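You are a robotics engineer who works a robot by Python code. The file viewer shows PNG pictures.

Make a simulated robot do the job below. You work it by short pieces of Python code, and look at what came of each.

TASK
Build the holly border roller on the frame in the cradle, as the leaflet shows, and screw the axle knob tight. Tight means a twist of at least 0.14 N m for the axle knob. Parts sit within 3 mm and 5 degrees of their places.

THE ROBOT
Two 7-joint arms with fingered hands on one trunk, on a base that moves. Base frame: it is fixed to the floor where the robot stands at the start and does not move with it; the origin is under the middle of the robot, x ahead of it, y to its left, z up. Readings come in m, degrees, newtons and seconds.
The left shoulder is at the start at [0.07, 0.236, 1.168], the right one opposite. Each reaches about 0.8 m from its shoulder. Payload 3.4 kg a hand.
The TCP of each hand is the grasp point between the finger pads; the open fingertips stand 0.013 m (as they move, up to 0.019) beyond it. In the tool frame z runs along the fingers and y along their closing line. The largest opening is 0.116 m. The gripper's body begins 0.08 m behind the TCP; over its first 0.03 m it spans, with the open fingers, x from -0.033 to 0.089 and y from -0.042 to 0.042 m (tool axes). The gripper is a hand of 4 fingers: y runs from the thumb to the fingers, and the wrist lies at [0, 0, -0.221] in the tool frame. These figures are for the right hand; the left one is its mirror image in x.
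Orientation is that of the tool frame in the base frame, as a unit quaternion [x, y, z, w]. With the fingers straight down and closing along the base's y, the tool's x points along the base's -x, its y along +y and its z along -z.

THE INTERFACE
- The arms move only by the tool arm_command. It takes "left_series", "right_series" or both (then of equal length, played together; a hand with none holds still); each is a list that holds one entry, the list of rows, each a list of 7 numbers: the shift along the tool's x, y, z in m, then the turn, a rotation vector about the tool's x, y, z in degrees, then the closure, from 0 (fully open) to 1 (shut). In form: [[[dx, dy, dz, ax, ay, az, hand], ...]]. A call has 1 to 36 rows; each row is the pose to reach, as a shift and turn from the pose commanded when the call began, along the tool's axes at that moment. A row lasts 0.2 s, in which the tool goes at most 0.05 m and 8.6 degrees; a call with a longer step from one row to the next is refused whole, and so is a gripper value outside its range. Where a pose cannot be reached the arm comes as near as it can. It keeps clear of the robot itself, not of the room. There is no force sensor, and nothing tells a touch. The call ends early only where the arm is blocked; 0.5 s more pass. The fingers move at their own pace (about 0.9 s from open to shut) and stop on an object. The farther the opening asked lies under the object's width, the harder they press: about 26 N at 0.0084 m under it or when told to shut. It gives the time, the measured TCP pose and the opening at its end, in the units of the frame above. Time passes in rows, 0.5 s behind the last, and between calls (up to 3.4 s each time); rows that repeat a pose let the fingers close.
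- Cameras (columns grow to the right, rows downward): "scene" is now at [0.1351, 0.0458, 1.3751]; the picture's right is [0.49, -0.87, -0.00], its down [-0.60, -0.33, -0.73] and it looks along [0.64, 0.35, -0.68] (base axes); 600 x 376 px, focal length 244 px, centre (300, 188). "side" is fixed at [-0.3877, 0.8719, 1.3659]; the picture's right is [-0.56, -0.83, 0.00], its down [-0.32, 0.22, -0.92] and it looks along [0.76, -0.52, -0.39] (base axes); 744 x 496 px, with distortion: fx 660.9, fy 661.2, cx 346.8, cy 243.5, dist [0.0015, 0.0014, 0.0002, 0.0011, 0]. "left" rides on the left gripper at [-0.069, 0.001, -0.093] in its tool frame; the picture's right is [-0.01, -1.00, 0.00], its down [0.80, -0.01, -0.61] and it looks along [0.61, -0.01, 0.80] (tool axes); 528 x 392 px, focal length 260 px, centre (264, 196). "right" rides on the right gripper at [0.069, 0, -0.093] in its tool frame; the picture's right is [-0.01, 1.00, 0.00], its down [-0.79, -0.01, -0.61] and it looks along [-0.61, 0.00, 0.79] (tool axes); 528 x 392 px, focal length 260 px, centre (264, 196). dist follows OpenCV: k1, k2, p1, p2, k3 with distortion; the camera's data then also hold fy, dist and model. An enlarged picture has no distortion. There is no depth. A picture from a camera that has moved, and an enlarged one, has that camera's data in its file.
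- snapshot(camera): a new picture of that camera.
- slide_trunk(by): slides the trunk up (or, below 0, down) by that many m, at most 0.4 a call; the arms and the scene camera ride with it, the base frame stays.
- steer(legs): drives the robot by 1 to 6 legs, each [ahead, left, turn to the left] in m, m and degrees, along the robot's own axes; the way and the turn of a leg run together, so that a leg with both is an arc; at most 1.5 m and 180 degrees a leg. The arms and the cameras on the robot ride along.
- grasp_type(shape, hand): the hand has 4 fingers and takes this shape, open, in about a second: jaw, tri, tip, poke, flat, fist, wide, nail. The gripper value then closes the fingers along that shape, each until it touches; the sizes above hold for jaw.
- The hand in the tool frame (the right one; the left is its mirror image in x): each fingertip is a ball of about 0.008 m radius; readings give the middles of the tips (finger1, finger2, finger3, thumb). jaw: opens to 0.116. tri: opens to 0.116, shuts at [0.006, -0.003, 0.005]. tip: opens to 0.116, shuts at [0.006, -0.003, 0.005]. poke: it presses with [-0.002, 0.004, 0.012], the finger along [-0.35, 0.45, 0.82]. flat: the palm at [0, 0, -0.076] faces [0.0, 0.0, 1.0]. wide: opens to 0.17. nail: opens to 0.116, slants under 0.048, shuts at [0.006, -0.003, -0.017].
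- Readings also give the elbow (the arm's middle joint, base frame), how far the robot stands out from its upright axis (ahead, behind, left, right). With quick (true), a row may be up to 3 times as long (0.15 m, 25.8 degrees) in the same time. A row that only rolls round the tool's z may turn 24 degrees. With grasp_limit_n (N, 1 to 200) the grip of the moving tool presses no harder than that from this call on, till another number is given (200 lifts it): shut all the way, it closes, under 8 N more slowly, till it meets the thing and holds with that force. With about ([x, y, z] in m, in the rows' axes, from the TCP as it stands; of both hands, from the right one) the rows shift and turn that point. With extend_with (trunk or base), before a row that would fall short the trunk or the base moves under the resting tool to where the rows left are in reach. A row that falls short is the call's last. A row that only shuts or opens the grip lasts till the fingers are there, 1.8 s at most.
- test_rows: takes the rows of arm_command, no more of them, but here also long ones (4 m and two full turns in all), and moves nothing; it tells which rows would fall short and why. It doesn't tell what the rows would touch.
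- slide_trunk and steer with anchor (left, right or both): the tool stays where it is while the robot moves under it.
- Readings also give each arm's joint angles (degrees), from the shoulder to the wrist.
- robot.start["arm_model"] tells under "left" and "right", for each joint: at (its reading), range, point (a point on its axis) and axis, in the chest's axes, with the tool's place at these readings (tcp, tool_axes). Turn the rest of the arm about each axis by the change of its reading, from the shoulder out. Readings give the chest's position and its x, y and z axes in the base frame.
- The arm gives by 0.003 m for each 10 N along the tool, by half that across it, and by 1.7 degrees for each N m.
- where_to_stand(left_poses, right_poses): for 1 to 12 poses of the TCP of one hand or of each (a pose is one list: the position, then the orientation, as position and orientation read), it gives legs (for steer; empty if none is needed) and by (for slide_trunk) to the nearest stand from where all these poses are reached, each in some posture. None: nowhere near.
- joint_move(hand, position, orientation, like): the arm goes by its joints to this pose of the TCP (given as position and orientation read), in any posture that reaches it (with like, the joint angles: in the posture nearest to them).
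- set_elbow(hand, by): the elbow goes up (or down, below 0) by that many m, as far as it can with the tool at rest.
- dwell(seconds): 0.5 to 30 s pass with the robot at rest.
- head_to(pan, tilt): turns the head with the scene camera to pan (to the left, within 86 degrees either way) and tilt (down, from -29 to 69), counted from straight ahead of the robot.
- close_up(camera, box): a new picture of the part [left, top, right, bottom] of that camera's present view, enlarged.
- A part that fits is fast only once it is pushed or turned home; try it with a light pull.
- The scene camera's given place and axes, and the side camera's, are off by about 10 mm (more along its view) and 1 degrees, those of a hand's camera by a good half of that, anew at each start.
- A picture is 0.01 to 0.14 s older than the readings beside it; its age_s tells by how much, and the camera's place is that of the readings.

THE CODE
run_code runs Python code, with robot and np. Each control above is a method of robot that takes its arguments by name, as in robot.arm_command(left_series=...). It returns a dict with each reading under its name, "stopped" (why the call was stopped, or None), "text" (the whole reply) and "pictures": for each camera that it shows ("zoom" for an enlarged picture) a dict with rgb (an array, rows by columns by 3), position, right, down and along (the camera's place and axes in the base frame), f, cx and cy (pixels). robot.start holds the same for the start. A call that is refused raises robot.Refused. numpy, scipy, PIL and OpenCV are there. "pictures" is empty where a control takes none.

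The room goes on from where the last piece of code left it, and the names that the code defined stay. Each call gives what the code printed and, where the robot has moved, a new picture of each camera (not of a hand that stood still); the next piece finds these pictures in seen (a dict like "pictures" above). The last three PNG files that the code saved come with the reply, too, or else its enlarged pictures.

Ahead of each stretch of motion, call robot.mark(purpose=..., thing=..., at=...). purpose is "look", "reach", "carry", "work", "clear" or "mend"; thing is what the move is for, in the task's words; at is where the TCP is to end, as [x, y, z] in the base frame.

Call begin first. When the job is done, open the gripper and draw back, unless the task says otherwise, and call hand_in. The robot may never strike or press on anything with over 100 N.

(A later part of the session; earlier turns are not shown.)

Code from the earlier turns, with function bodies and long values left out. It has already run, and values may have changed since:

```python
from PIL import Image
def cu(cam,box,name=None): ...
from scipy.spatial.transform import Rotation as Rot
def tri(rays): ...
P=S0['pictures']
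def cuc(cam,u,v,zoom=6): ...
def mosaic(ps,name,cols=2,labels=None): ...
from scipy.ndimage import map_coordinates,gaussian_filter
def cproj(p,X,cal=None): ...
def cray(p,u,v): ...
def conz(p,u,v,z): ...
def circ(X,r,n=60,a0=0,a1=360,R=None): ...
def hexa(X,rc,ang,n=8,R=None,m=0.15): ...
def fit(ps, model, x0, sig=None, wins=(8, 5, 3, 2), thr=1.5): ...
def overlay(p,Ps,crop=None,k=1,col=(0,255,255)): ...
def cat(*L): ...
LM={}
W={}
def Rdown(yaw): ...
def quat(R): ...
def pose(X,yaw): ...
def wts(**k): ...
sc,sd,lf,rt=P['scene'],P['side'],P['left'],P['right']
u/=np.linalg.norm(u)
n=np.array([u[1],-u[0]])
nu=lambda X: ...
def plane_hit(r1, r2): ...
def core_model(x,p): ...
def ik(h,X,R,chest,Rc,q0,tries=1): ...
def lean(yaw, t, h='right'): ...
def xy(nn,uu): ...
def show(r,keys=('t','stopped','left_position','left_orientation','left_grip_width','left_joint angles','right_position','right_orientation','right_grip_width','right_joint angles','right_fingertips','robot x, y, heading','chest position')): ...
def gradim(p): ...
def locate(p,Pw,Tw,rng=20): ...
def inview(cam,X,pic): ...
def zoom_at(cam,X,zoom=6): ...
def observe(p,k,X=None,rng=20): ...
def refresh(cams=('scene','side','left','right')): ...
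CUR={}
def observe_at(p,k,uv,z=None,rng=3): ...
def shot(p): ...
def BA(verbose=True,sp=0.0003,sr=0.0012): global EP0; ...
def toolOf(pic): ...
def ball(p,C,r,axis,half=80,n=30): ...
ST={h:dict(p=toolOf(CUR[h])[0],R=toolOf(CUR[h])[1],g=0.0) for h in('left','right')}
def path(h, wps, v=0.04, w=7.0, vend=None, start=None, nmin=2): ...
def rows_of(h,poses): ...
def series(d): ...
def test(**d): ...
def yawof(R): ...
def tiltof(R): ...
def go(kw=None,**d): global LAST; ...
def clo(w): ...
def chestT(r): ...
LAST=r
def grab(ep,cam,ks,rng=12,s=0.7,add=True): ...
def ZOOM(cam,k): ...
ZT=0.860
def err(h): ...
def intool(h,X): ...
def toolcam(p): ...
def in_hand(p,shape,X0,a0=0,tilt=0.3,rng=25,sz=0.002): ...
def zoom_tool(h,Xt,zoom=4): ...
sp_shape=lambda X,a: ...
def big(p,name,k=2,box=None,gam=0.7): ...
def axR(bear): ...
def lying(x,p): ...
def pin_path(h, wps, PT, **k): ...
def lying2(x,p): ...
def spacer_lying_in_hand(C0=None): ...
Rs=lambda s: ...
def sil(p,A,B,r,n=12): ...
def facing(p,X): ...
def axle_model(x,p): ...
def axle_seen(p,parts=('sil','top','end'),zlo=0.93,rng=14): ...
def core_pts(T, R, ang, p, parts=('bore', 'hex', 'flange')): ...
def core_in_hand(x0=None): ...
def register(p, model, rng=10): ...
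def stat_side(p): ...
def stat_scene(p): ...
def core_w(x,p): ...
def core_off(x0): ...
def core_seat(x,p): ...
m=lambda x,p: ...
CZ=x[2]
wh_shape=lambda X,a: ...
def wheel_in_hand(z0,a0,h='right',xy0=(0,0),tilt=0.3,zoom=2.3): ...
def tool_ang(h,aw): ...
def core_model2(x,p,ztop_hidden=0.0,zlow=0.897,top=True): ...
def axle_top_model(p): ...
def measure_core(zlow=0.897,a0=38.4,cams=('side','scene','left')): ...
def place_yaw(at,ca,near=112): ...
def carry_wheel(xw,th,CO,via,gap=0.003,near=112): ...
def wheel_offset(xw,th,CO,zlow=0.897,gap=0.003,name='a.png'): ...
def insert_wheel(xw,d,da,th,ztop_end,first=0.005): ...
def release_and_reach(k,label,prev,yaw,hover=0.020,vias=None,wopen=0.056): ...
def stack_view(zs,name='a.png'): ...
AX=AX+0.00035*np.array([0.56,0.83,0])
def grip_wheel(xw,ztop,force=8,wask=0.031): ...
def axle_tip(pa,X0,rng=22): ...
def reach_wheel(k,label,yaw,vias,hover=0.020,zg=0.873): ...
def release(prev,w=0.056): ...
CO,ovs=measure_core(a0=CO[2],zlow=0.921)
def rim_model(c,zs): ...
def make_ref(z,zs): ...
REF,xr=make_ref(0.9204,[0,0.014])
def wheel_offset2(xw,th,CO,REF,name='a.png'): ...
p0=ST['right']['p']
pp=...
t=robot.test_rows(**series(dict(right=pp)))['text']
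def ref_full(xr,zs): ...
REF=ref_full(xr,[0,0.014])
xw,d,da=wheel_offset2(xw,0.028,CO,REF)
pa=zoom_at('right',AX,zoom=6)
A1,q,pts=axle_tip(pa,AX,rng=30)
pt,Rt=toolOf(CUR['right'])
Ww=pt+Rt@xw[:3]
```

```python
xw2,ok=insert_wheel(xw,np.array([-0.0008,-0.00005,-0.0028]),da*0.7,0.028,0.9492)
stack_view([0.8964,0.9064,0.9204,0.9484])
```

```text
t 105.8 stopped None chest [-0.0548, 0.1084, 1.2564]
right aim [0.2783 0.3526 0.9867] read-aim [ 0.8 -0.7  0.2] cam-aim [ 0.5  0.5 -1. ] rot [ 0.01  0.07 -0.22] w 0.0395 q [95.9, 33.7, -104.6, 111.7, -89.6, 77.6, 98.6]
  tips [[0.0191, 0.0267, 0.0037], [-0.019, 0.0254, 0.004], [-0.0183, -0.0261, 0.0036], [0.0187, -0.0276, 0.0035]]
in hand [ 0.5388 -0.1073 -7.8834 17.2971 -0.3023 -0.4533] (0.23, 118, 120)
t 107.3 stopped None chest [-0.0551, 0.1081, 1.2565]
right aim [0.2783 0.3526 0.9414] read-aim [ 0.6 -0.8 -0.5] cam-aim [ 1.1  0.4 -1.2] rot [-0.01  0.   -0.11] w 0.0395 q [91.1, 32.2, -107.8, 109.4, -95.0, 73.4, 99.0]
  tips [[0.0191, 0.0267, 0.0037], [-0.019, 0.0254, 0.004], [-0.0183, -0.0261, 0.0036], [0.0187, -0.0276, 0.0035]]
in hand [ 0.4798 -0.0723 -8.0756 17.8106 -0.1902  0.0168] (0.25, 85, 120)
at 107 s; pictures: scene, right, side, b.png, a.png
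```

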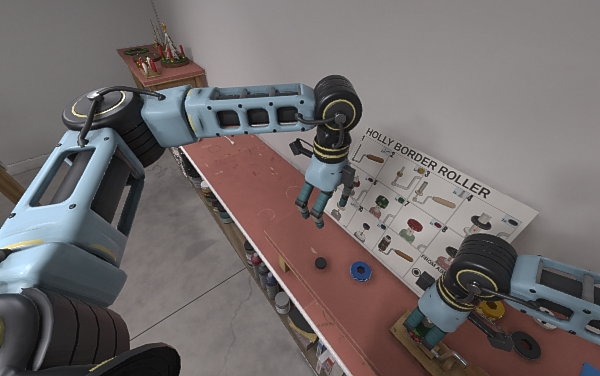

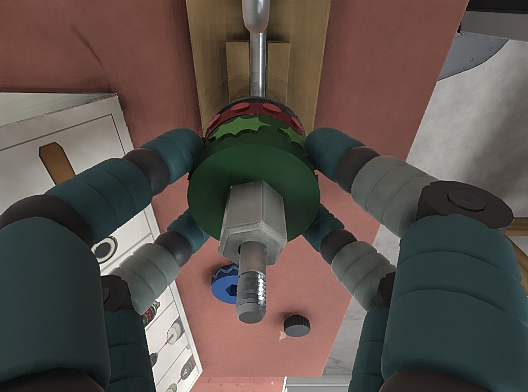

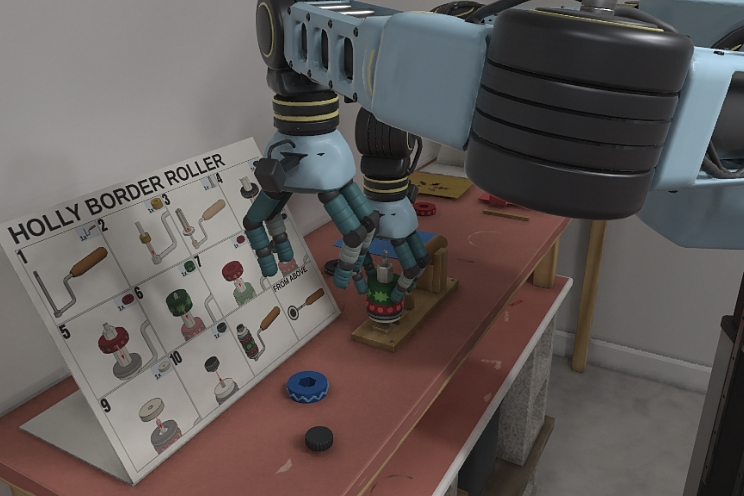

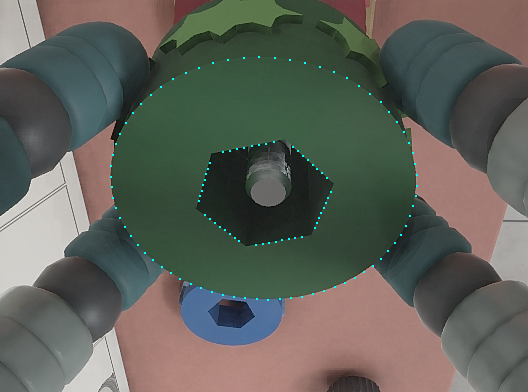

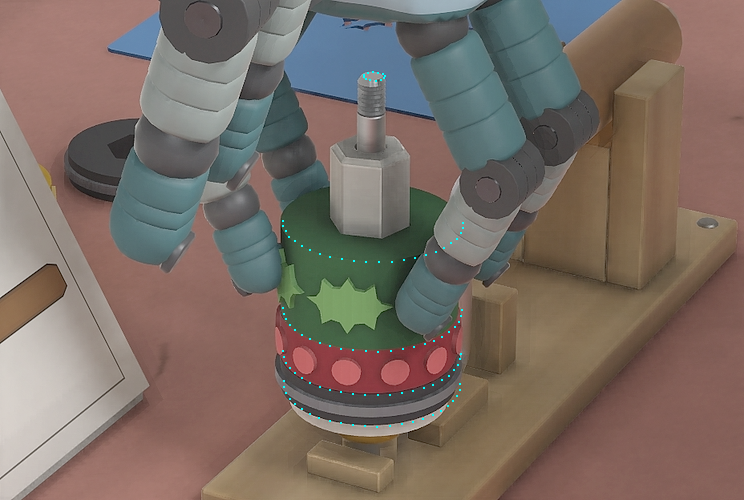

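```python
release('green wheel')
xw=reach_wheel('red2','second red wheel',60,[(np.array([*xy(0.50,-0.14),1.01]),0.7)])
def update_axle():
    global AX
    refresh(('left','side','scene'))
    # register the moving cameras on the cradle's screws' neighbours, then find the tip
    qs=[zoom_at(c,AX-[0,0,0.01],zoom=6) for c in('side','scene','left')]
    sh=[register(p,axle_top_model,rng=8) for p in qs]
    du=(sh[0]['cx']-qs[0]['cx'])*0.925/qs[0]['f']
    AX=AX+du*np.array([-0.56,-0.83,0]);LM['axtop']=AX.copy();print('axle',AX,du*1000)
update_axle();stack_view([0.8964,0.9064,0.9204,0.9484])
CO,ovs=measure_core(a0=CO[2],zlow=0.949);mosaic(ovs,'c.png',3)
```

```text
t 108.3 stopped None chest [-0.0549, 0.1084, 1.2564]
right aim [0.2783 0.3526 0.9414] read-aim [ 0.2  0.  -1. ] cam-aim [ 1.1  0.9 -1.3] rot [-0.1  -0.06 -0.12] w 0.0564 q [91.0, 32.2, -107.9, 109.4, -95.1, 73.3, 99.0]
  tips [[0.0181, 0.0359, 0.0045], [-0.0187, 0.0358, 0.0029], [-0.0187, -0.036, 0.0056], [0.0195, -0.0373, 0.0056]]
20 every row is in reach
right fingertips at the last pose, as now bent (base frame): [[0.598, -0.029, 0.889], [0.617, 0.004, 0.89], [0.68, -0.032, 0.889], [0.661, -0.065, 0.889]]
t 113.5 stopped None chest [-0.0533, 0.1062, 1.2569]
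right aim [ 0.639  -0.0307  0.8941] read-aim [ 0.1  1.5 -1. ] cam-aim [ 0.1  1.4 -1.3] rot [-0.07 -0.18  0.13] w 0.056 q [85.3, 87.9, -111.3, 75.4, -83.4, 64.6, 63.5]
  tips [[0.0185, 0.0369, 0.0053], [-0.0187, 0.0362, 0.0048], [-0.0187, -0.036, 0.0056], [0.0194, -0.0358, 0.0048]]
in hand [ 0.6622  0.0846 19.4654 15.6012 -0.116  -0.0491] (0.21, 119, 120) kin z 0.020000000000000018
reg side -0.51 0.39 40 40
reg scene 1.86 1.69 28 40
reg left -0.16 -0.36 34 40
axle [0.279  0.352  0.9934] -0.11864699873581375
reg side 0.01 0.47 39 40
reg scene 1.96 2.03 29 40
reg left -0.65 -0.27 34 40
core [ 0.2794  0.3523 39.5997] (0.7, 180, 342) [0.3634 0.3249]
at 114 s; pictures: scene, right, side, b.png, a.png, c.png
```

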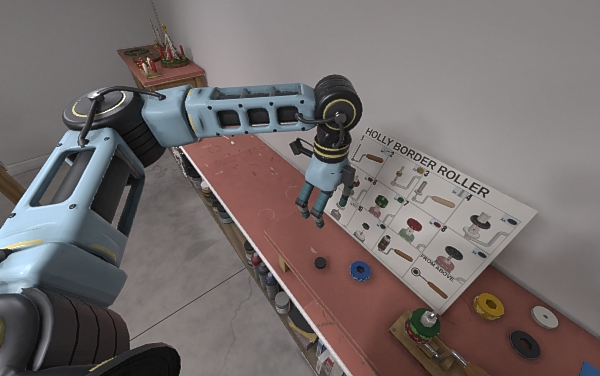

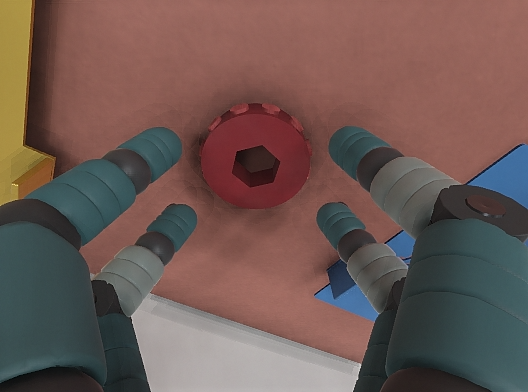

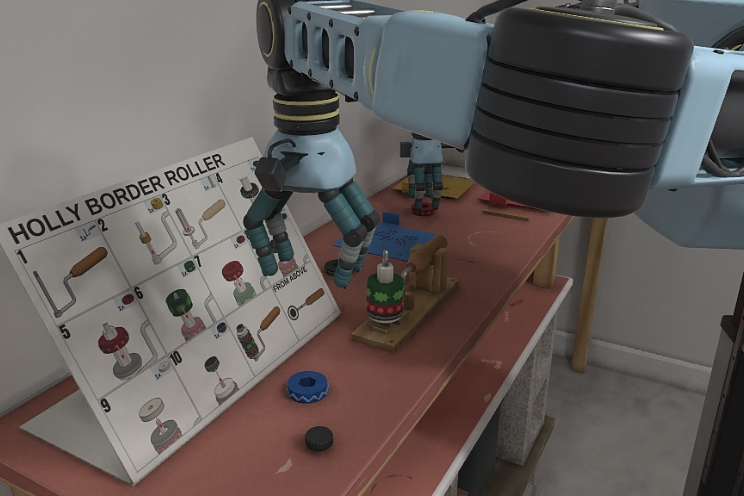

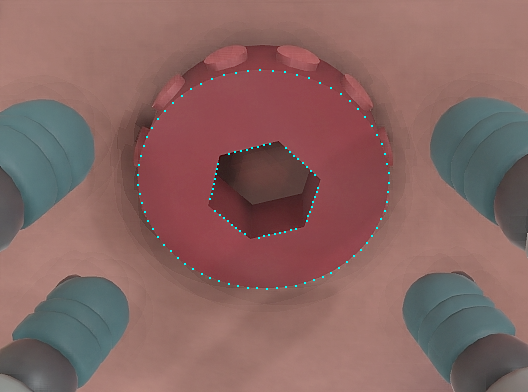

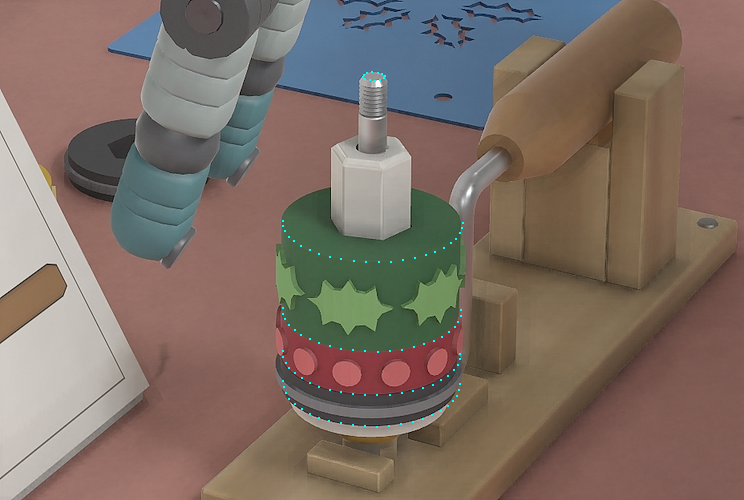

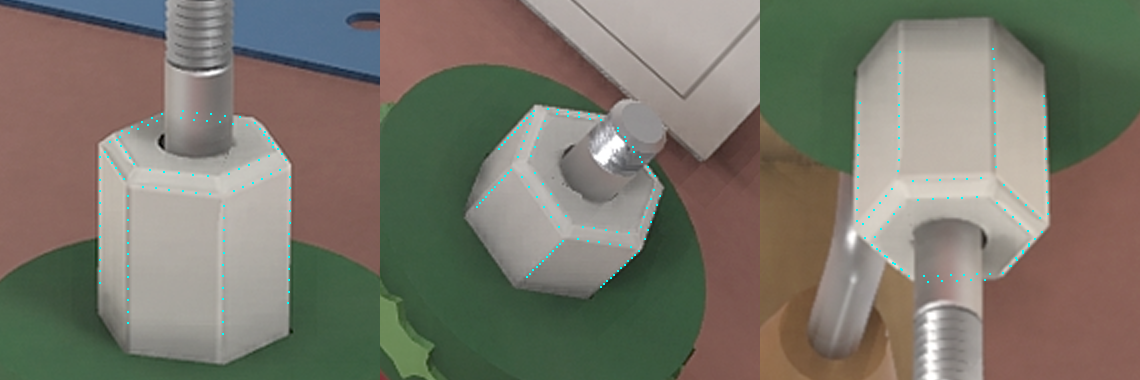

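```python
def shifted(p,du,dv):
    q=dict(p);q['cx']=p['cx']+du;q['cy']=p['cy']+dv;return q
def wheel_offset3(xw,th,CO,name='a.png'):
    p=zoom_tool('right',xw[:3],zoom=2.2)
    x,q,ov=in_hand(p,wh_shape,xw[:3],xw[3],tilt=1,rng=8);print('in hand',x*[1000,1000,1000,1,1,1],q)
    pt,Rt=toolOf(CUR['right']);Ww=pt+Rt@x[:3];aw=(yawof(Rt)+180-x[3]);da=(CO[2]-aw+30)%60-30
    Rt2=Rt@Rot.from_rotvec(np.radians([x[4],x[5],0])).as_matrix();up=-Rt2[:,2];T=np.array([CO[0],CO[1],CZ+th])
    print('tilt',np.degrees(up[:2]).round(2),'kin offset',((T-Ww)*1000).round(2),'angle',round(da,2))
    pa=zoom_at('right',AX,zoom=6);A1,q,pts=axle_tip(pa,AX,rng=40);print('tip',q,(cproj(pa,A1)-cproj(pa,AX)).round(1))
    ps_=shifted(zoom_at('side',np.array([AX[0],AX[1],0.975]),zoom=6),0,0.45)
    def m(y,p_):
        X=y[:3];a0=facing(p_,X);return cat(circ(X,0.0256,60),hexa(X,0.012,aw,5),circ(X-up*th,0.0256,20,a0-45,a0+45))
    y,q1=fit([ps_],m,Ww,[.002,.002,.002],wins=(6,4,3,2));uvs=cproj(ps_,y)
    # the wheel seen from the hand: camera shifted so that the tip lies where it is
    o_,d_=cray(pa,*cproj(pa,A1));s=(AX[2]-o_[2])/d_[2]
    Wray=(Ww+(AX-(o_+s*d_)),d_)
    y2,e=tri([Wray,cray(ps_,*uvs)]);print('side',q1,'hand+side offset',((T-y2)*1000).round(2),e)
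    mosaic([overlay(ps_,np.vstack([m(y,ps_)[0],circ(AX,0.003,12)[0]])),overlay(pa,pts)],name,2)
    return x,T-y2+np.array([up[0],up[1],0])*th,da
xw,q=grip_wheel(xw,-0.0005)
assert q[1]>70 and np.abs(xw[4:]).max()<1.5 and 0.033<LAST['right_grip_width']<0.046
robot.mark(purpose='carry',thing='second red wheel',at=[AX[0],AX[1],0.962])
p0=ST['right']['p']
pp=carry_wheel(xw,0.014,CO,[(p0+[0,0,0.025],0.0),(p0+[*xy(-0.03,0.06),0.10],0.25),(np.array([*xy(0.45,0.01),1.035]),0.65)])
t=robot.test_rows(**series(dict(right=pp)))['text'];print(len(pp),t[:100]);assert t.startswith('every row')
r=go(right=pp)
xw,d,da=wheel_offset3(xw,0.014,CO);print(d*1000)
```

```text
t 115.5 stopped None chest [-0.053, 0.1061, 1.2568]
right aim [ 0.6384 -0.0311  0.8739] read-aim [ 1.2  0.5 -0.2] cam-aim [ 1.3  1.1 -1.5] rot [-0.16 -0.25  0.23] w 0.038 q [82.6, 85.9, -112.6, 73.3, -81.4, 61.0, 62.7]
  tips [[0.0183, 0.0263, 0.0047], [-0.0191, 0.0265, 0.0038], [-0.0192, -0.0259, 0.0038], [0.0192, -0.0265, 0.0034]]
in hand [-0.326   0.4307 -1.1974 16.5423 -0.0273  0.1031] (0.24, 119, 120)
yaw 60.00000000000001 -> 116.14202359386375
23 every row is in reach
right fingertips at the last pose, as now bent (base frame): [[0.265, 0.324, 0
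t 121.2 stopped None chest [-0.0548, 0.1084, 1.2548]
right aim [0.2799 0.3522 0.9872] read-aim [ 0.2 -0.4  1.7] cam-aim [1.  0.4 0.6] rot [ 0.09 -0.09 -0.23] w 0.037 q [90.1, 34.8, -98.1, 111.8, -93.3, 82.4, 98.8]
  tips [[0.0183, 0.0263, 0.0047], [-0.0191, 0.0265, 0.0038], [-0.0192, -0.0259, 0.0038], [0.0187, -0.025, 0.0038]]
in hand [-0.5962  0.5568 -1.0742 16.2262 -0.3356  0.2127] (0.23, 116, 120)
tilt [0.12 0.25] kin offset [-0.77 -0.62 -3.49] angle -0.09
tip (0.42, 36, 54) [-1.8  3.1]
side (0.23, 82, 110) hand+side offset [-0.55 -0.85 -2.78] [0.0, 0.0]
[-0.5237 -0.7918 -2.7828]
at 121 s; pictures: scene, right, side, b.png, a.png
```

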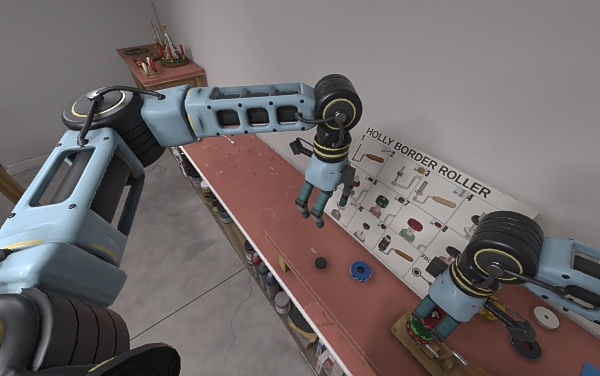

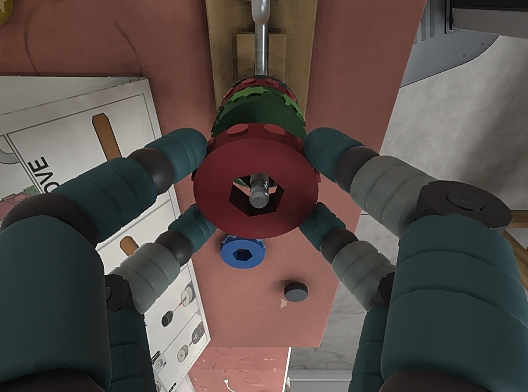

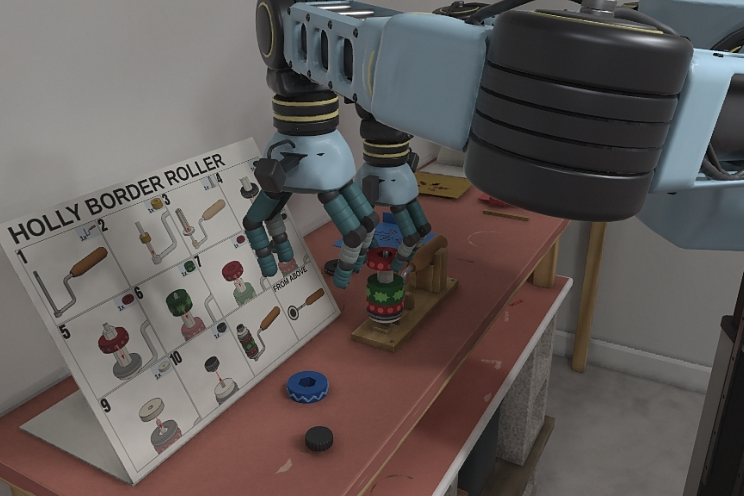

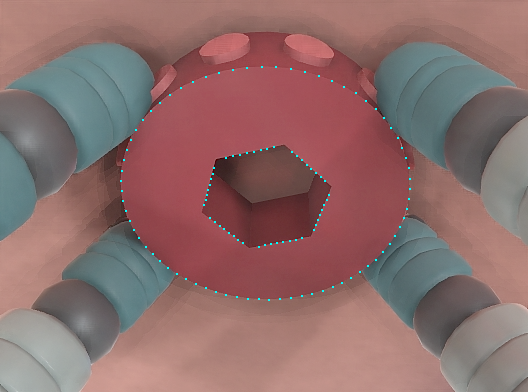

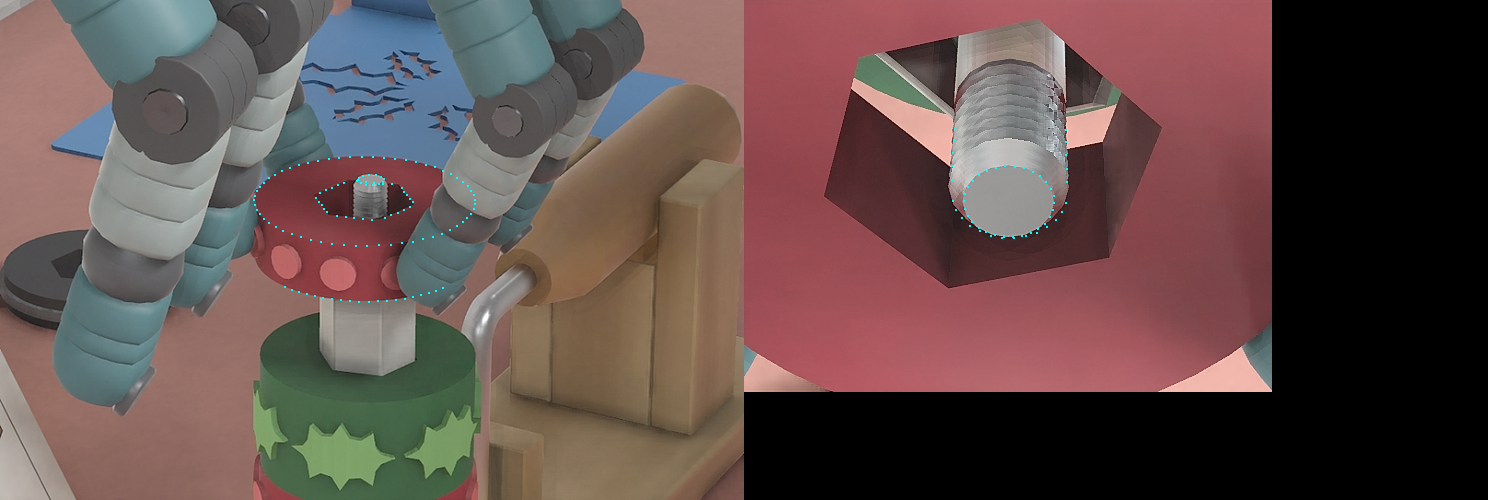

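```python
xw2,ok=insert_wheel(xw,d,da*0.7,0.014,0.9632)
assert ok and abs(xw2[2]-xw[2])<0.001
release('second red wheel')
W['black2'][5]=-18.4
xw=reach_wheel('black2','second black wheel',117,[(np.array([*xy(0.50,0.06),1.005]),0.7)],zg=0.872)
update_axle();stack_view([0.8964,0.9064,0.9204,0.9484,0.9624])
def measure_core_top(a0):
    qs=[register(zoom_at(c,np.array([AX[0],AX[1],0.975]),zoom=6),axle_top_model,rng=6) for c in('side','scene','left')]
    def m(x,p):
        T=np.array([x[0],x[1],CZ]);a0_=facing(p,T);L=[hexa(T-[0,0,0.0016],0.0114,x[2],6),hexa(T,0.0098,x[2],5)]
        for k in range(6):
            a=x[2]+60*k
            if np.cos(np.radians(a-a0_))>-0.3:
                c=np.array([np.cos(np.radians(a)),np.sin(np.radians(a)),0])*0.0114
                L.append((T+c-np.array([0,0,1.])*np.linspace(0.003,0.008,6)[:,None],np.tile([0,0,1.],(6,1))))
        return cat(*L)
    x,q=fit(qs,m,[AX[0],AX[1],a0],[.0005,.0005,2],wins=(3,2,1.5),thr=0.8);print('core',x,q,(x[:2]-AX[:2])*1000)
    mosaic([overlay(p,m(x,p)[0],crop=190,k=2) for p in qs],'c.png',3);return x
CO=measure_core_top(CO[2])
```

```text
t 122.4 stopped None chest [-0.0548, 0.1085, 1.2548]
right aim [0.2794 0.3514 0.9794] read-aim [ 0.8 -0.5 -0. ] cam-aim [-0.4  0.5 -0.2] rot [ 0.05 -0.24 -0.22] w 0.0374 q [89.3, 34.9, -98.7, 111.9, -94.3, 81.7, 99.1]
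  tips [[0.0183, 0.0263, 0.0047], [-0.0191, 0.0265, 0.0038], [-0.0192, -0.0259, 0.0038], [0.0187, -0.025, 0.0038]]
in hand [-0.6139  0.5149 -1.0636 16.1042 -0.3872  0.0662] (0.21, 113, 120)
t 123.6 stopped None chest [-0.0546, 0.1085, 1.2521]
right aim [0.2794 0.3514 0.9622] read-aim [-0.1  0.6  0.4] cam-aim [-1.   0.8  0. ] rot [-0.   -0.12 -0.1 ] w 0.0375 q [89.7, 34.2, -101.7, 111.3, -94.9, 79.0, 99.3]
  tips [[0.0183, 0.0263, 0.0047], [-0.0191, 0.0265, 0.0038], [-0.0192, -0.0259, 0.0038], [0.0187, -0.025, 0.0038]]
in hand [-0.6286  0.5096 -1.0064 15.9662 -0.3891  0.0778] (0.23, 96, 120)
t 124.6 stopped None chest [-0.0547, 0.1086, 1.2521]
right aim [0.2794 0.3514 0.9622] read-aim [0.1 0.9 0.1] cam-aim [-0.8  1.1 -0.2] rot [-0.   -0.13 -0.1 ] w 0.0559 q [89.7, 34.1, -101.7, 111.2, -94.9, 79.0, 99.2]
  tips [[0.0188, 0.0364, 0.0043], [-0.019, 0.0362, 0.0046], [-0.0188, -0.0354, 0.0041], [0.0197, -0.0356, 0.0041]]
13 every row is in reach
right fingertips at the last pose, as now bent (base frame): [[0.479, 0.25, 0.886], [0.461, 0.284, 0.886], [0.526, 0.317, 0.886], [0.543, 0.283, 0.886]]
t 127.7 stopped None chest [-0.0539, 0.109, 1.2519]
right aim [0.5021 0.2837 0.8899] read-aim [ 1.   0.6 -1.3] cam-aim [ 1.1  0.2 -0.8] rot [-0.17  0.11  0.03] w 0.0562 q [81.5, 52.0, -102.8, 86.1, -94.2, 70.2, 56.0]
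  tips [[0.0188, 0.0364, 0.0043], [-0.019, 0.0362, 0.0046], [-0.0188, -0.0354, 0.0041], [0.0197, -0.0356, 0.0041]]
in hand [-0.0744  1.0441 19.1848 15.4486  0.156  -0.0619] (0.19, 116, 120) kin z 0.020000000000000018
reg side 0.05 0.34 40 40
reg scene 2.01 2.06 34 40
reg left -3.04 -1.82 34 40
axle [0.279  0.352  0.9934] 0.012474804082457212
reg side -0.03 0.38 40 40
reg scene 2.11 2.27 31 40
reg left -3.04 -1.84 35 40
core [ 0.279   0.3519 40.1392] (0.83, 144, 270) [-0.0148 -0.0565]
at 128 s; pictures: scene, right, side, b.png, a.png, c.png
```

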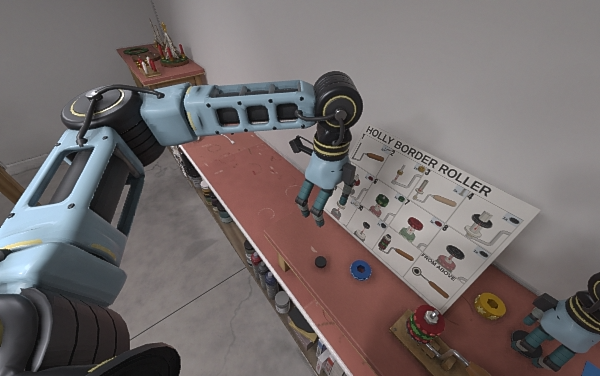

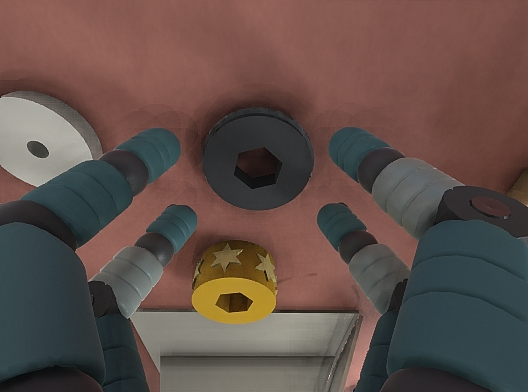

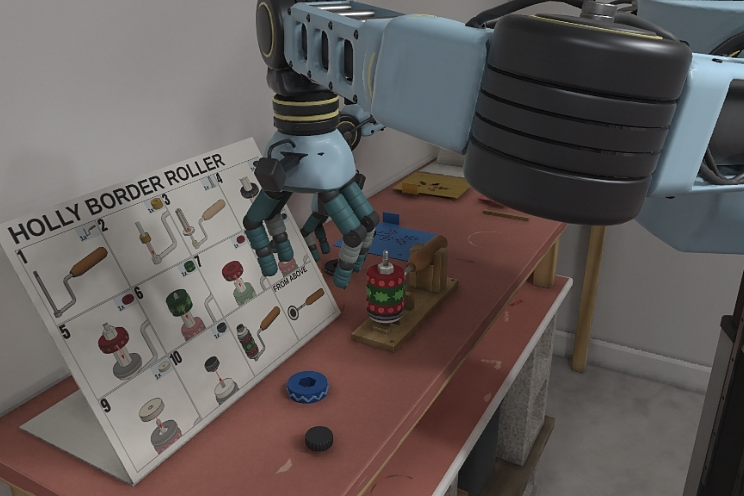

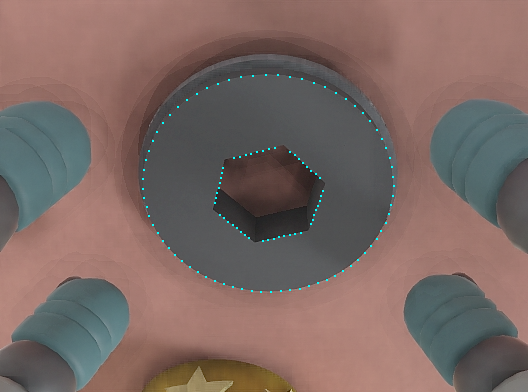

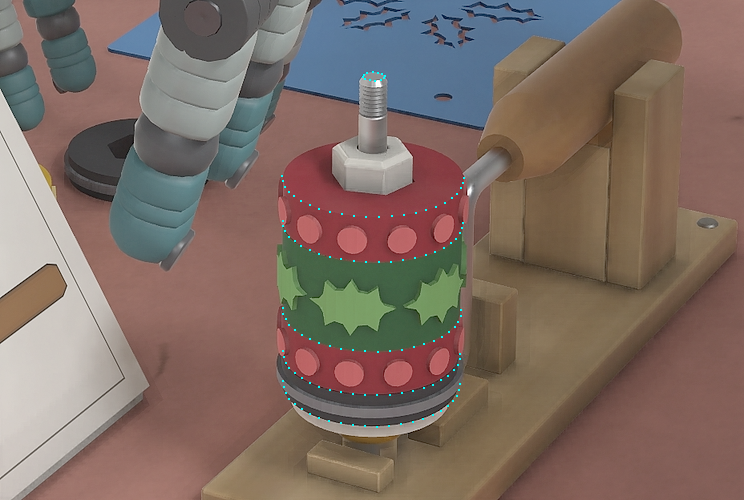

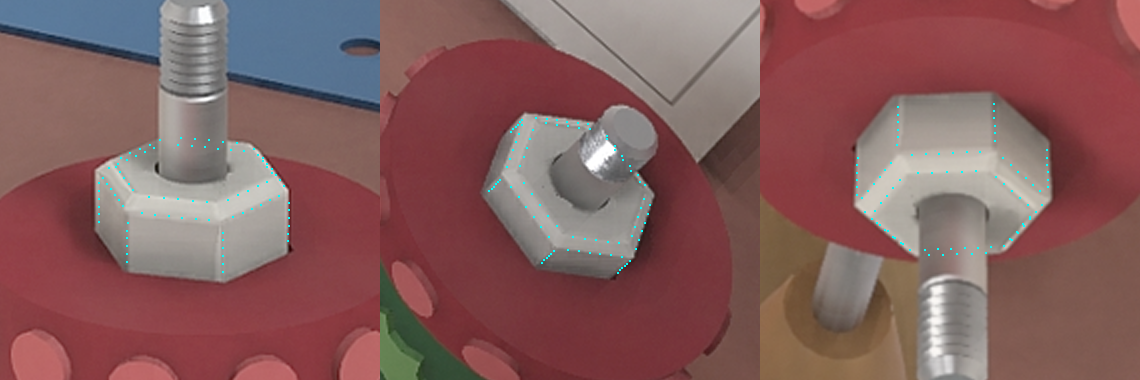

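```python
xw,q=grip_wheel(xw,0.0023,force=7)
assert q[1]>70 and np.abs(xw[4:]).max()<1.5 and 0.033<LAST['right_grip_width']<0.046 and xw[2]<0.0032
robot.mark(purpose='carry',thing='second black wheel',at=[AX[0],AX[1],0.975])
p0=ST['right']['p']
pp=carry_wheel(xw,0.010,CO,[(p0+[0,0,0.022],0.0),(np.array([*xy(0.52,0.05),0.985]),0.3),(np.array([*xy(0.43,0.095),1.035]),0.65)])
t=robot.test_rows(**series(dict(right=pp)))['text'];print(len(pp),t[:100]);assert t.startswith('every row')
r=go(right=pp)
xw,d,da=wheel_offset3(xw,0.010,CO);print(d*1000)
```

```text
t 129.9 stopped None chest [-0.0542, 0.1089, 1.2519]
right aim [0.501  0.2832 0.8728] read-aim [0.5 0.7 0.9] cam-aim [-0.9  0.3 -0.4] rot [-0.01  0.04  0.17] w 0.0393 q [79.7, 51.2, -103.2, 84.9, -94.9, 68.3, 55.9]
  tips [[0.0185, 0.0262, 0.0041], [-0.0195, 0.0271, 0.0039], [-0.0187, -0.0265, 0.0042], [0.019, -0.0275, 0.0041]]
in hand [-0.6583  0.3385  2.38   16.6713  0.3547 -0.0224] (0.24, 108, 120)
yaw 117.0 -> 116.81052527691875
16 every row is in reach
right fingertips at the last pose, as now bent (base frame): [[0.265, 0.323, 0
t 133.7 stopped None chest [-0.0527, 0.108, 1.2478]
right aim [0.2796 0.3515 0.9868] read-aim [ 1.   0.5 -0.6] cam-aim [-0.3  0.8 -1.7] rot [-0.16  0.02  0.38] w 0.039 q [92.0, 34.9, -99.2, 112.0, -91.6, 81.9, 97.6]
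  tips [[0.0185, 0.0262, 0.0041], [-0.0195, 0.0271, 0.0039], [-0.0187, -0.0265, 0.0042], [0.0189, -0.026, 0.0029]]
in hand [-0.6983  0.2307  2.3647 16.786   0.4228  0.303 ] (0.24, 100, 120)
tilt [-0.49  0.23] kin offset [ 0.26 -0.87 -1.34] angle -0.26
tip (0.66, 31, 54) [13.   9.1]
side (0.3, 75, 110) hand+side offset [-1.03 -0.13 -1.93] [0.0, 0.0]
[-1.1203 -0.0875 -1.9299]
at 134 s; pictures: scene, right, side, b.png, a.png
```

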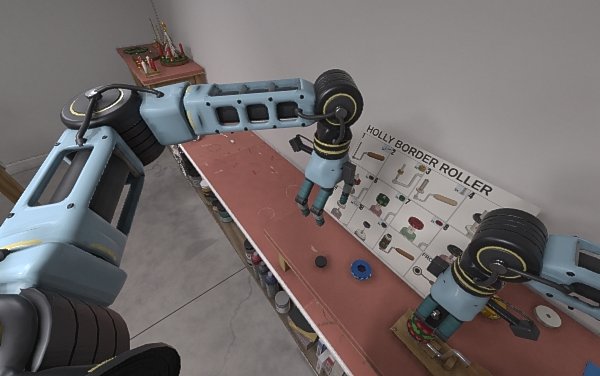

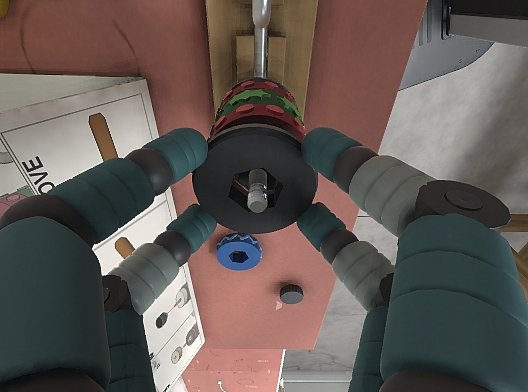

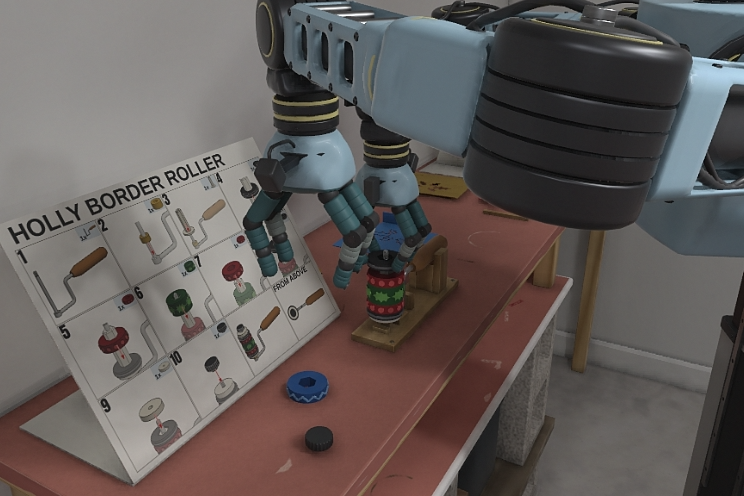

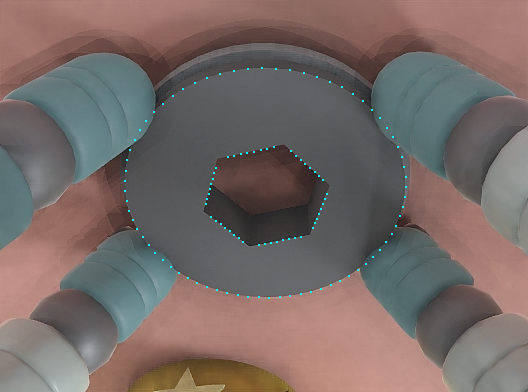

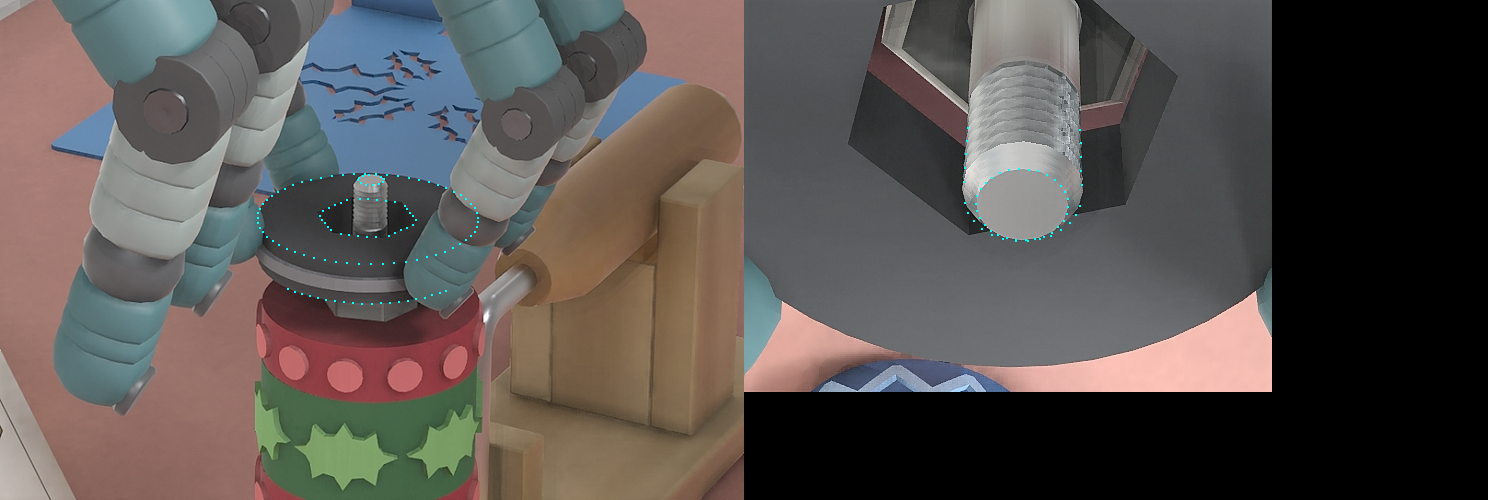

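```python
xw2,ok=insert_wheel(xw,np.array([-0.001,-0.00015,d[2]]),da*0.7,0.010,0.9730)
print(ok)
def warp(p,nw,U,Zs):
    X=np.stack([nw*n[0]+U*u[0],nw*n[1]+U*u[1],Zs],-1);uv=cproj(p,X)-0.5
    im=gaussian_filter(p['rgb'].astype(float).mean(2),1.0)
    return map_coordinates(im,[uv[...,1],uv[...,0]],order=1,cval=np.nan)
U,Zs=np.meshgrid(np.arange(-0.62,0.15,0.002),np.arange(1.25,0.87,-0.002))
ims=[warp(P[c],0.72,U,Zs) for c in('scene','side','right')]
def hp(a):
    m=np.isfinite(a);b=np.where(m,a,np.nanmean(a));return np.where(m,gaussian_filter(b,2)-gaussian_filter(b,14),0)
Image.fromarray(np.clip(128+25*np.vstack([hp(a) for a in ims]),0,255).astype(np.uint8)).resize((770,1140)).save('a.png')
```

```text
t 135.0 stopped None chest [-0.0526, 0.1081, 1.2478]
right aim [0.2786 0.3513 0.9799] read-aim [ 1.   0.5 -0.7] cam-aim [ 0.3  1.  -2.1] rot [-0.2   0.02 -0.03] w 0.039 q [91.3, 34.6, -99.7, 111.8, -92.4, 81.3, 98.3]
  tips [[0.0185, 0.0262, 0.0041], [-0.0195, 0.0271, 0.0039], [-0.0187, -0.0265, 0.0042], [0.0189, -0.026, 0.0029]]
in hand [-0.7244  0.2208  2.3841 16.6579  0.4554  0.2377] (0.24, 102, 120)
t 135.7 stopped None chest [-0.0526, 0.1081, 1.2478]
right aim [0.2786 0.3513 0.9765] read-aim [1.6 1.3 0.2] cam-aim [ 0.1  0.8 -0.5] rot [-0.16  0.02 -0.05] w 0.0378 q [91.0, 34.5, -99.9, 111.7, -92.7, 81.1, 98.3]
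  tips [[0.0185, 0.0262, 0.0041], [-0.0193, 0.0258, 0.004], [-0.0187, -0.0265, 0.0042], [0.0185, -0.0258, 0.0045]]
in hand [-0.8094  0.0045  2.5865 16.6274 -0.2117 -0.3168] (0.22, 97, 120)
True
at 136 s; pictures: scene, right, side, b.png, a.png
```

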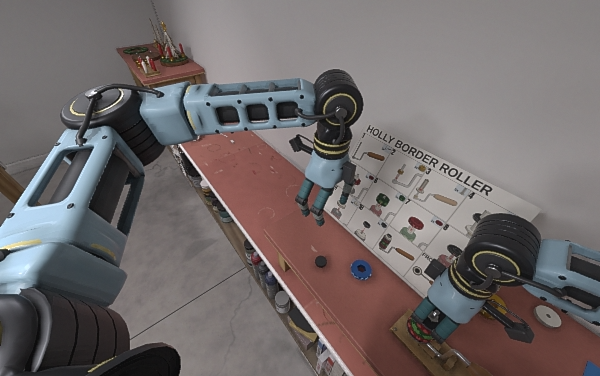

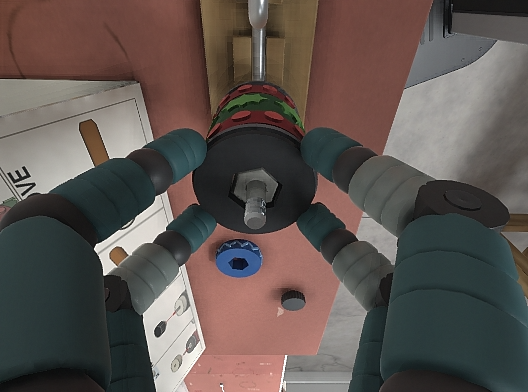

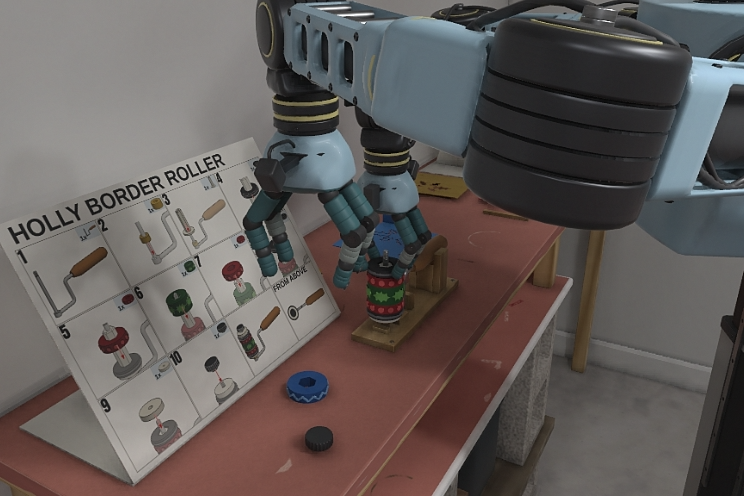

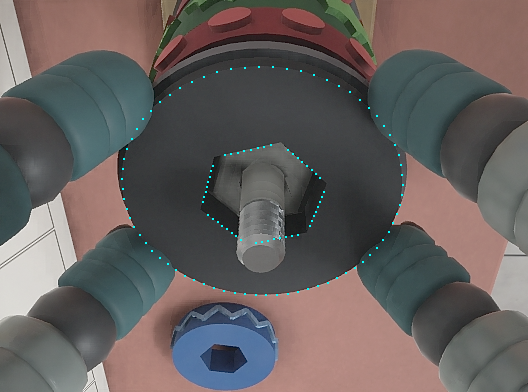

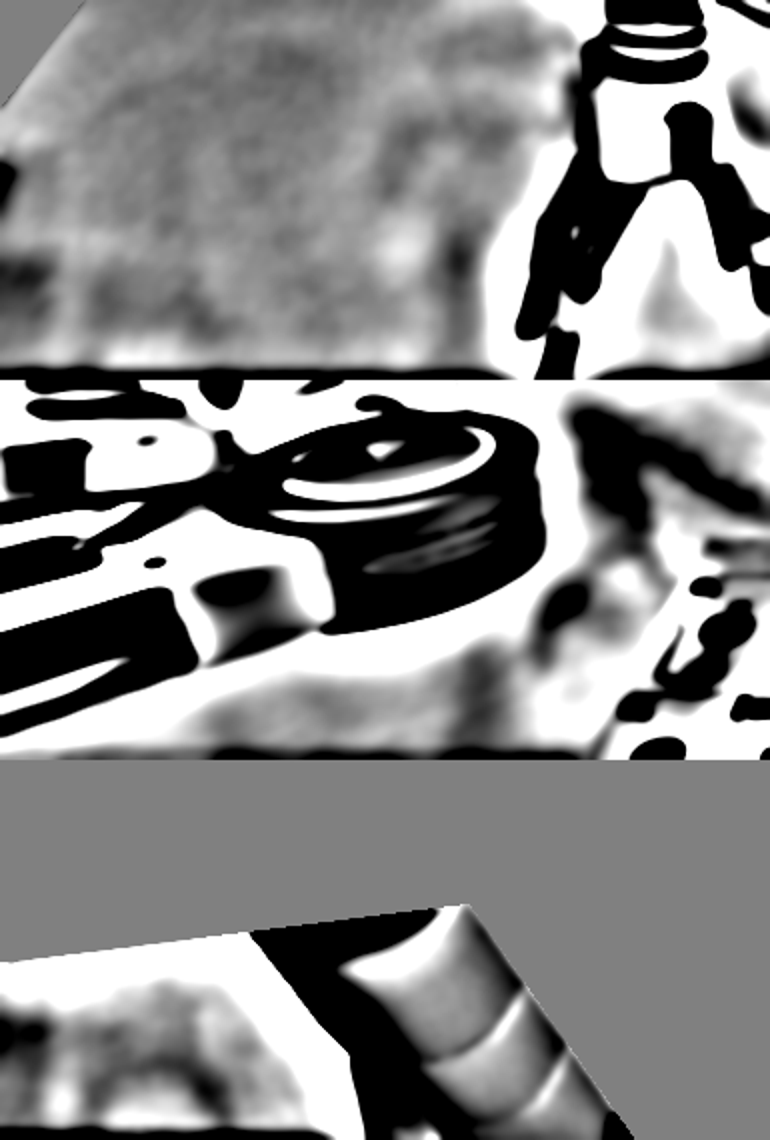

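```python
refresh()
def band(p,nw,zr,ur):
    Uu,Zz=np.meshgrid(np.arange(*ur,0.002),np.arange(*zr,0.002));a=np.nanmean(warp(p,nw,Uu,Zz),0);return gaussian_filter(a,1.5)-gaussian_filter(a,18)
for nw in(0.715,0.725,0.735,0.745,0.755,0.765):
    a=band(P['scene'],nw,(0.895,0.935),(-0.30,-0.06));b=band(P['side'],nw,(0.895,0.935),(-0.30,-0.06))
    ua=np.arange(-0.30,-0.06,0.002);s=(ua>-0.22)&(ua<-0.11)
    print(nw,ua[s][np.argmin(a[s])].round(3),ua[s][np.argmin(b[s])].round(3))
U,Zs=np.meshgrid(np.arange(-0.3,1.3,0.004),np.arange(1.35,0.87,-0.004))
ims=[warp(CUR[c],0.742,U,Zs) for c in('scene','side','left')]
Image.fromarray(np.clip(128+14*np.vstack([hp(a) for a in ims]),0,255).astype(np.uint8)).resize((1200,1080)).save('a.png')
print(nu(LM['washer']),[nu(conz(sc,*uv,ZT)) for uv in[(260,182),(330,186),(400,190)]])
```

```text
0.715 -0.166 -0.132
0.725 -0.168 -0.148
0.735 -0.172 -0.162
0.745 -0.174 -0.178
0.755 -0.176 -0.192
0.765 -0.178 -0.206
[0.6734 0.0443 0.8689] [array([0.7124, 0.1708, 0.86  ]), array([ 0.7146, -0.0519,  0.86  ]), array([ 0.7167, -0.2672,  0.86  ])]
at 136 s; pictures: a.png
```

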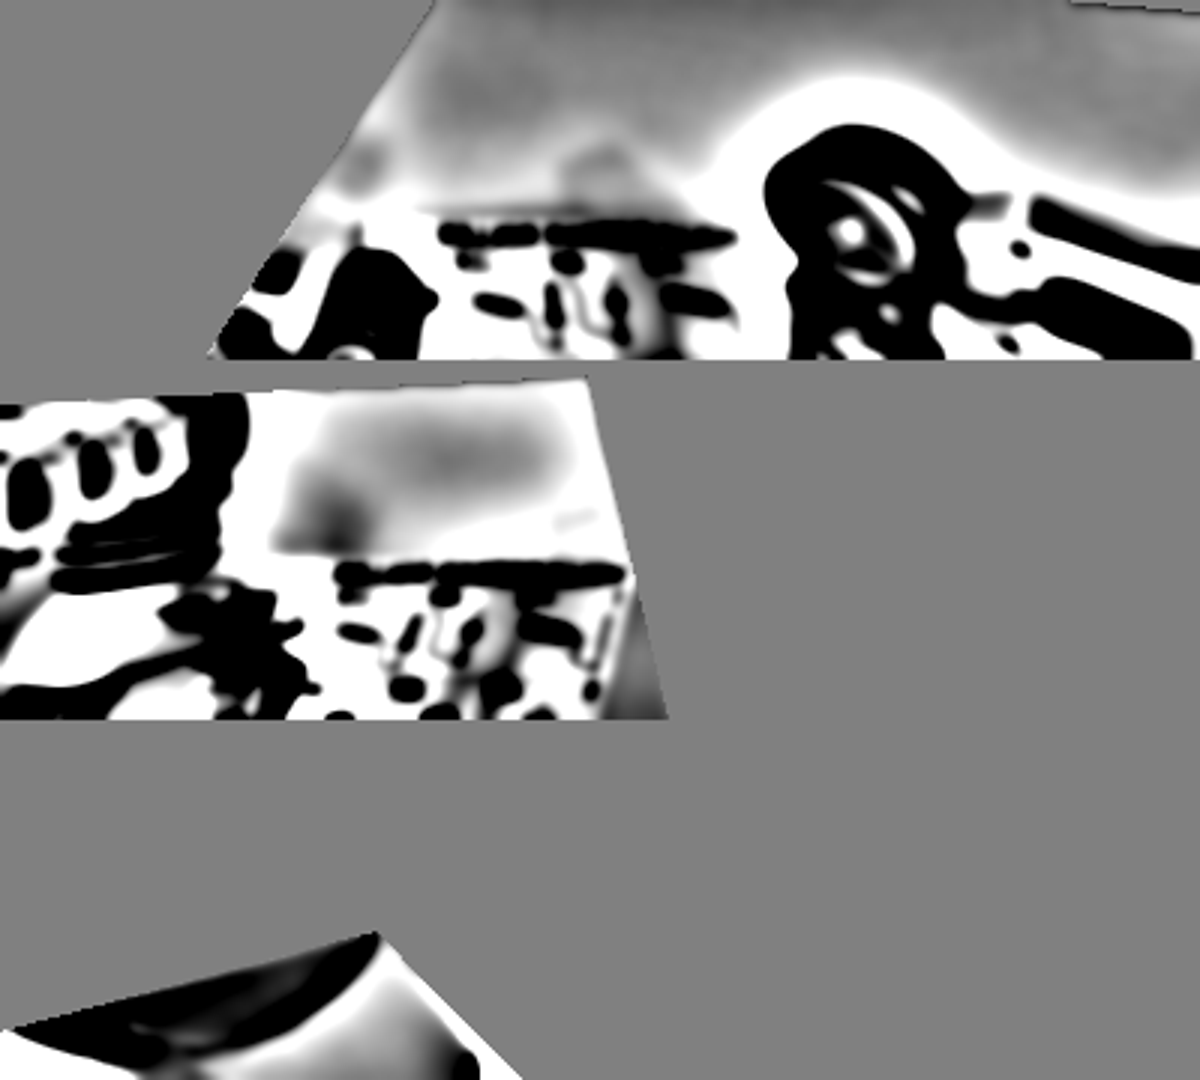

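```python
release('second black wheel',w=0.054)
WA=LM['washer'].copy();p0=ST['right']['p'];y0=yawof(ST['right']['R'])%360;YW=26
robot.mark(purpose='reach',thing='washer',at=[float(WA[0]),float(WA[1]),0.872])
tg=WA+[*xy(-0.016,0),0.026]
pp=path('right',[(p0+[0,0,0.032],None,None,0.022),(np.array([*(p0[:2]+xy(0.01,-0.07)),1.035]),Rdown(y0-15),clo(0.048)),(np.array([*xy(0.53,0.055),1.0]),Rdown(58),clo(0.044)),(tg+[*xy(-0.02,0),0.03],Rdown(YW+2),None,0.03),(tg,Rdown(YW),None,0.018)])
t=robot.test_rows(**series(dict(right=pp)))['text'];print(len(pp),t[:200]);assert t.startswith('every row')
r=go(right=pp)
wa_shape=lambda X,a:cat(circ(X,0.023,72),circ(X,0.00425,24))
def washer_in_hand(X0,tilt=0.3,zoom=2.5):
    p=zoom_tool('right',X0,zoom=zoom);return in_hand(p,wa_shape,X0,0,tilt=tilt,rng=14)
X0=intool('right',WA);xw,q,ov=washer_in_hand(X0);print(X0,xw*[1000,1000,1000,1,1,1],q);big(ov,'b.png',k=1,gam=1)
update_axle();stack_view([0.8964,0.9064,0.9204,0.9484,0.9624,0.9724],'c.png')
a=cu('scene',[470,230,600,376]);a['cam']='scene';b=cuc('side',300,185,zoom=3.5)
mosaic([a,b],'a.png',2)
```

```text
t 136.7 stopped None chest [-0.0527, 0.1081, 1.2478]
right aim [0.2786 0.3513 0.9765] read-aim [1.6 1.4 0.3] cam-aim [ 0.1  0.8 -0.5] rot [-0.15  0.   -0.05] w 0.0541 q [91.0, 34.5, -99.9, 111.7, -92.7, 81.1, 98.3]
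  tips [[0.0186, 0.035, 0.004], [-0.0189, 0.0343, 0.0044], [-0.0195, -0.0347, 0.0037], [0.0189, -0.0354, 0.0043]]
19 every row is in reach
right fingertips at the last pose, as now bent (base frame): [[0.548, 0.336, 0.891], [0.582, 0.352, 0.891], [0.612, 0.289, 0.891], [0.578, 0.273, 0.891]]
t 141.1 stopped None chest [-0.0524, 0.1073, 1.2525]
right aim [0.5801 0.3124 0.8949] read-aim [-0.6 -1.  -1.1] cam-aim [-0.3 -0.2 -0.3] rot [-0.2   0.22 -0.08] w 0.0455 q [80.4, 40.1, -100.2, 57.4, -87.3, 72.4, 129.2]
  tips [[0.0192, 0.03, 0.005], [-0.0197, 0.0311, 0.0051], [-0.0192, -0.0301, 0.006], [0.0195, -0.0307, 0.0039]]
[-0.0165 -0.0003  0.0256] [-16.8974   0.2864  25.0546  -0.       0.0202  -0.2116] (0.24, 95, 96)
reg side 0.05 0.43 36 40
reg scene 1.9 2.24 33 40
reg left -3.05 -1.98 34 40
axle [0.279  0.352  0.9934] 0.01202521725029066
at 141 s; pictures: scene, right, side, b.png, c.png, a.png
```

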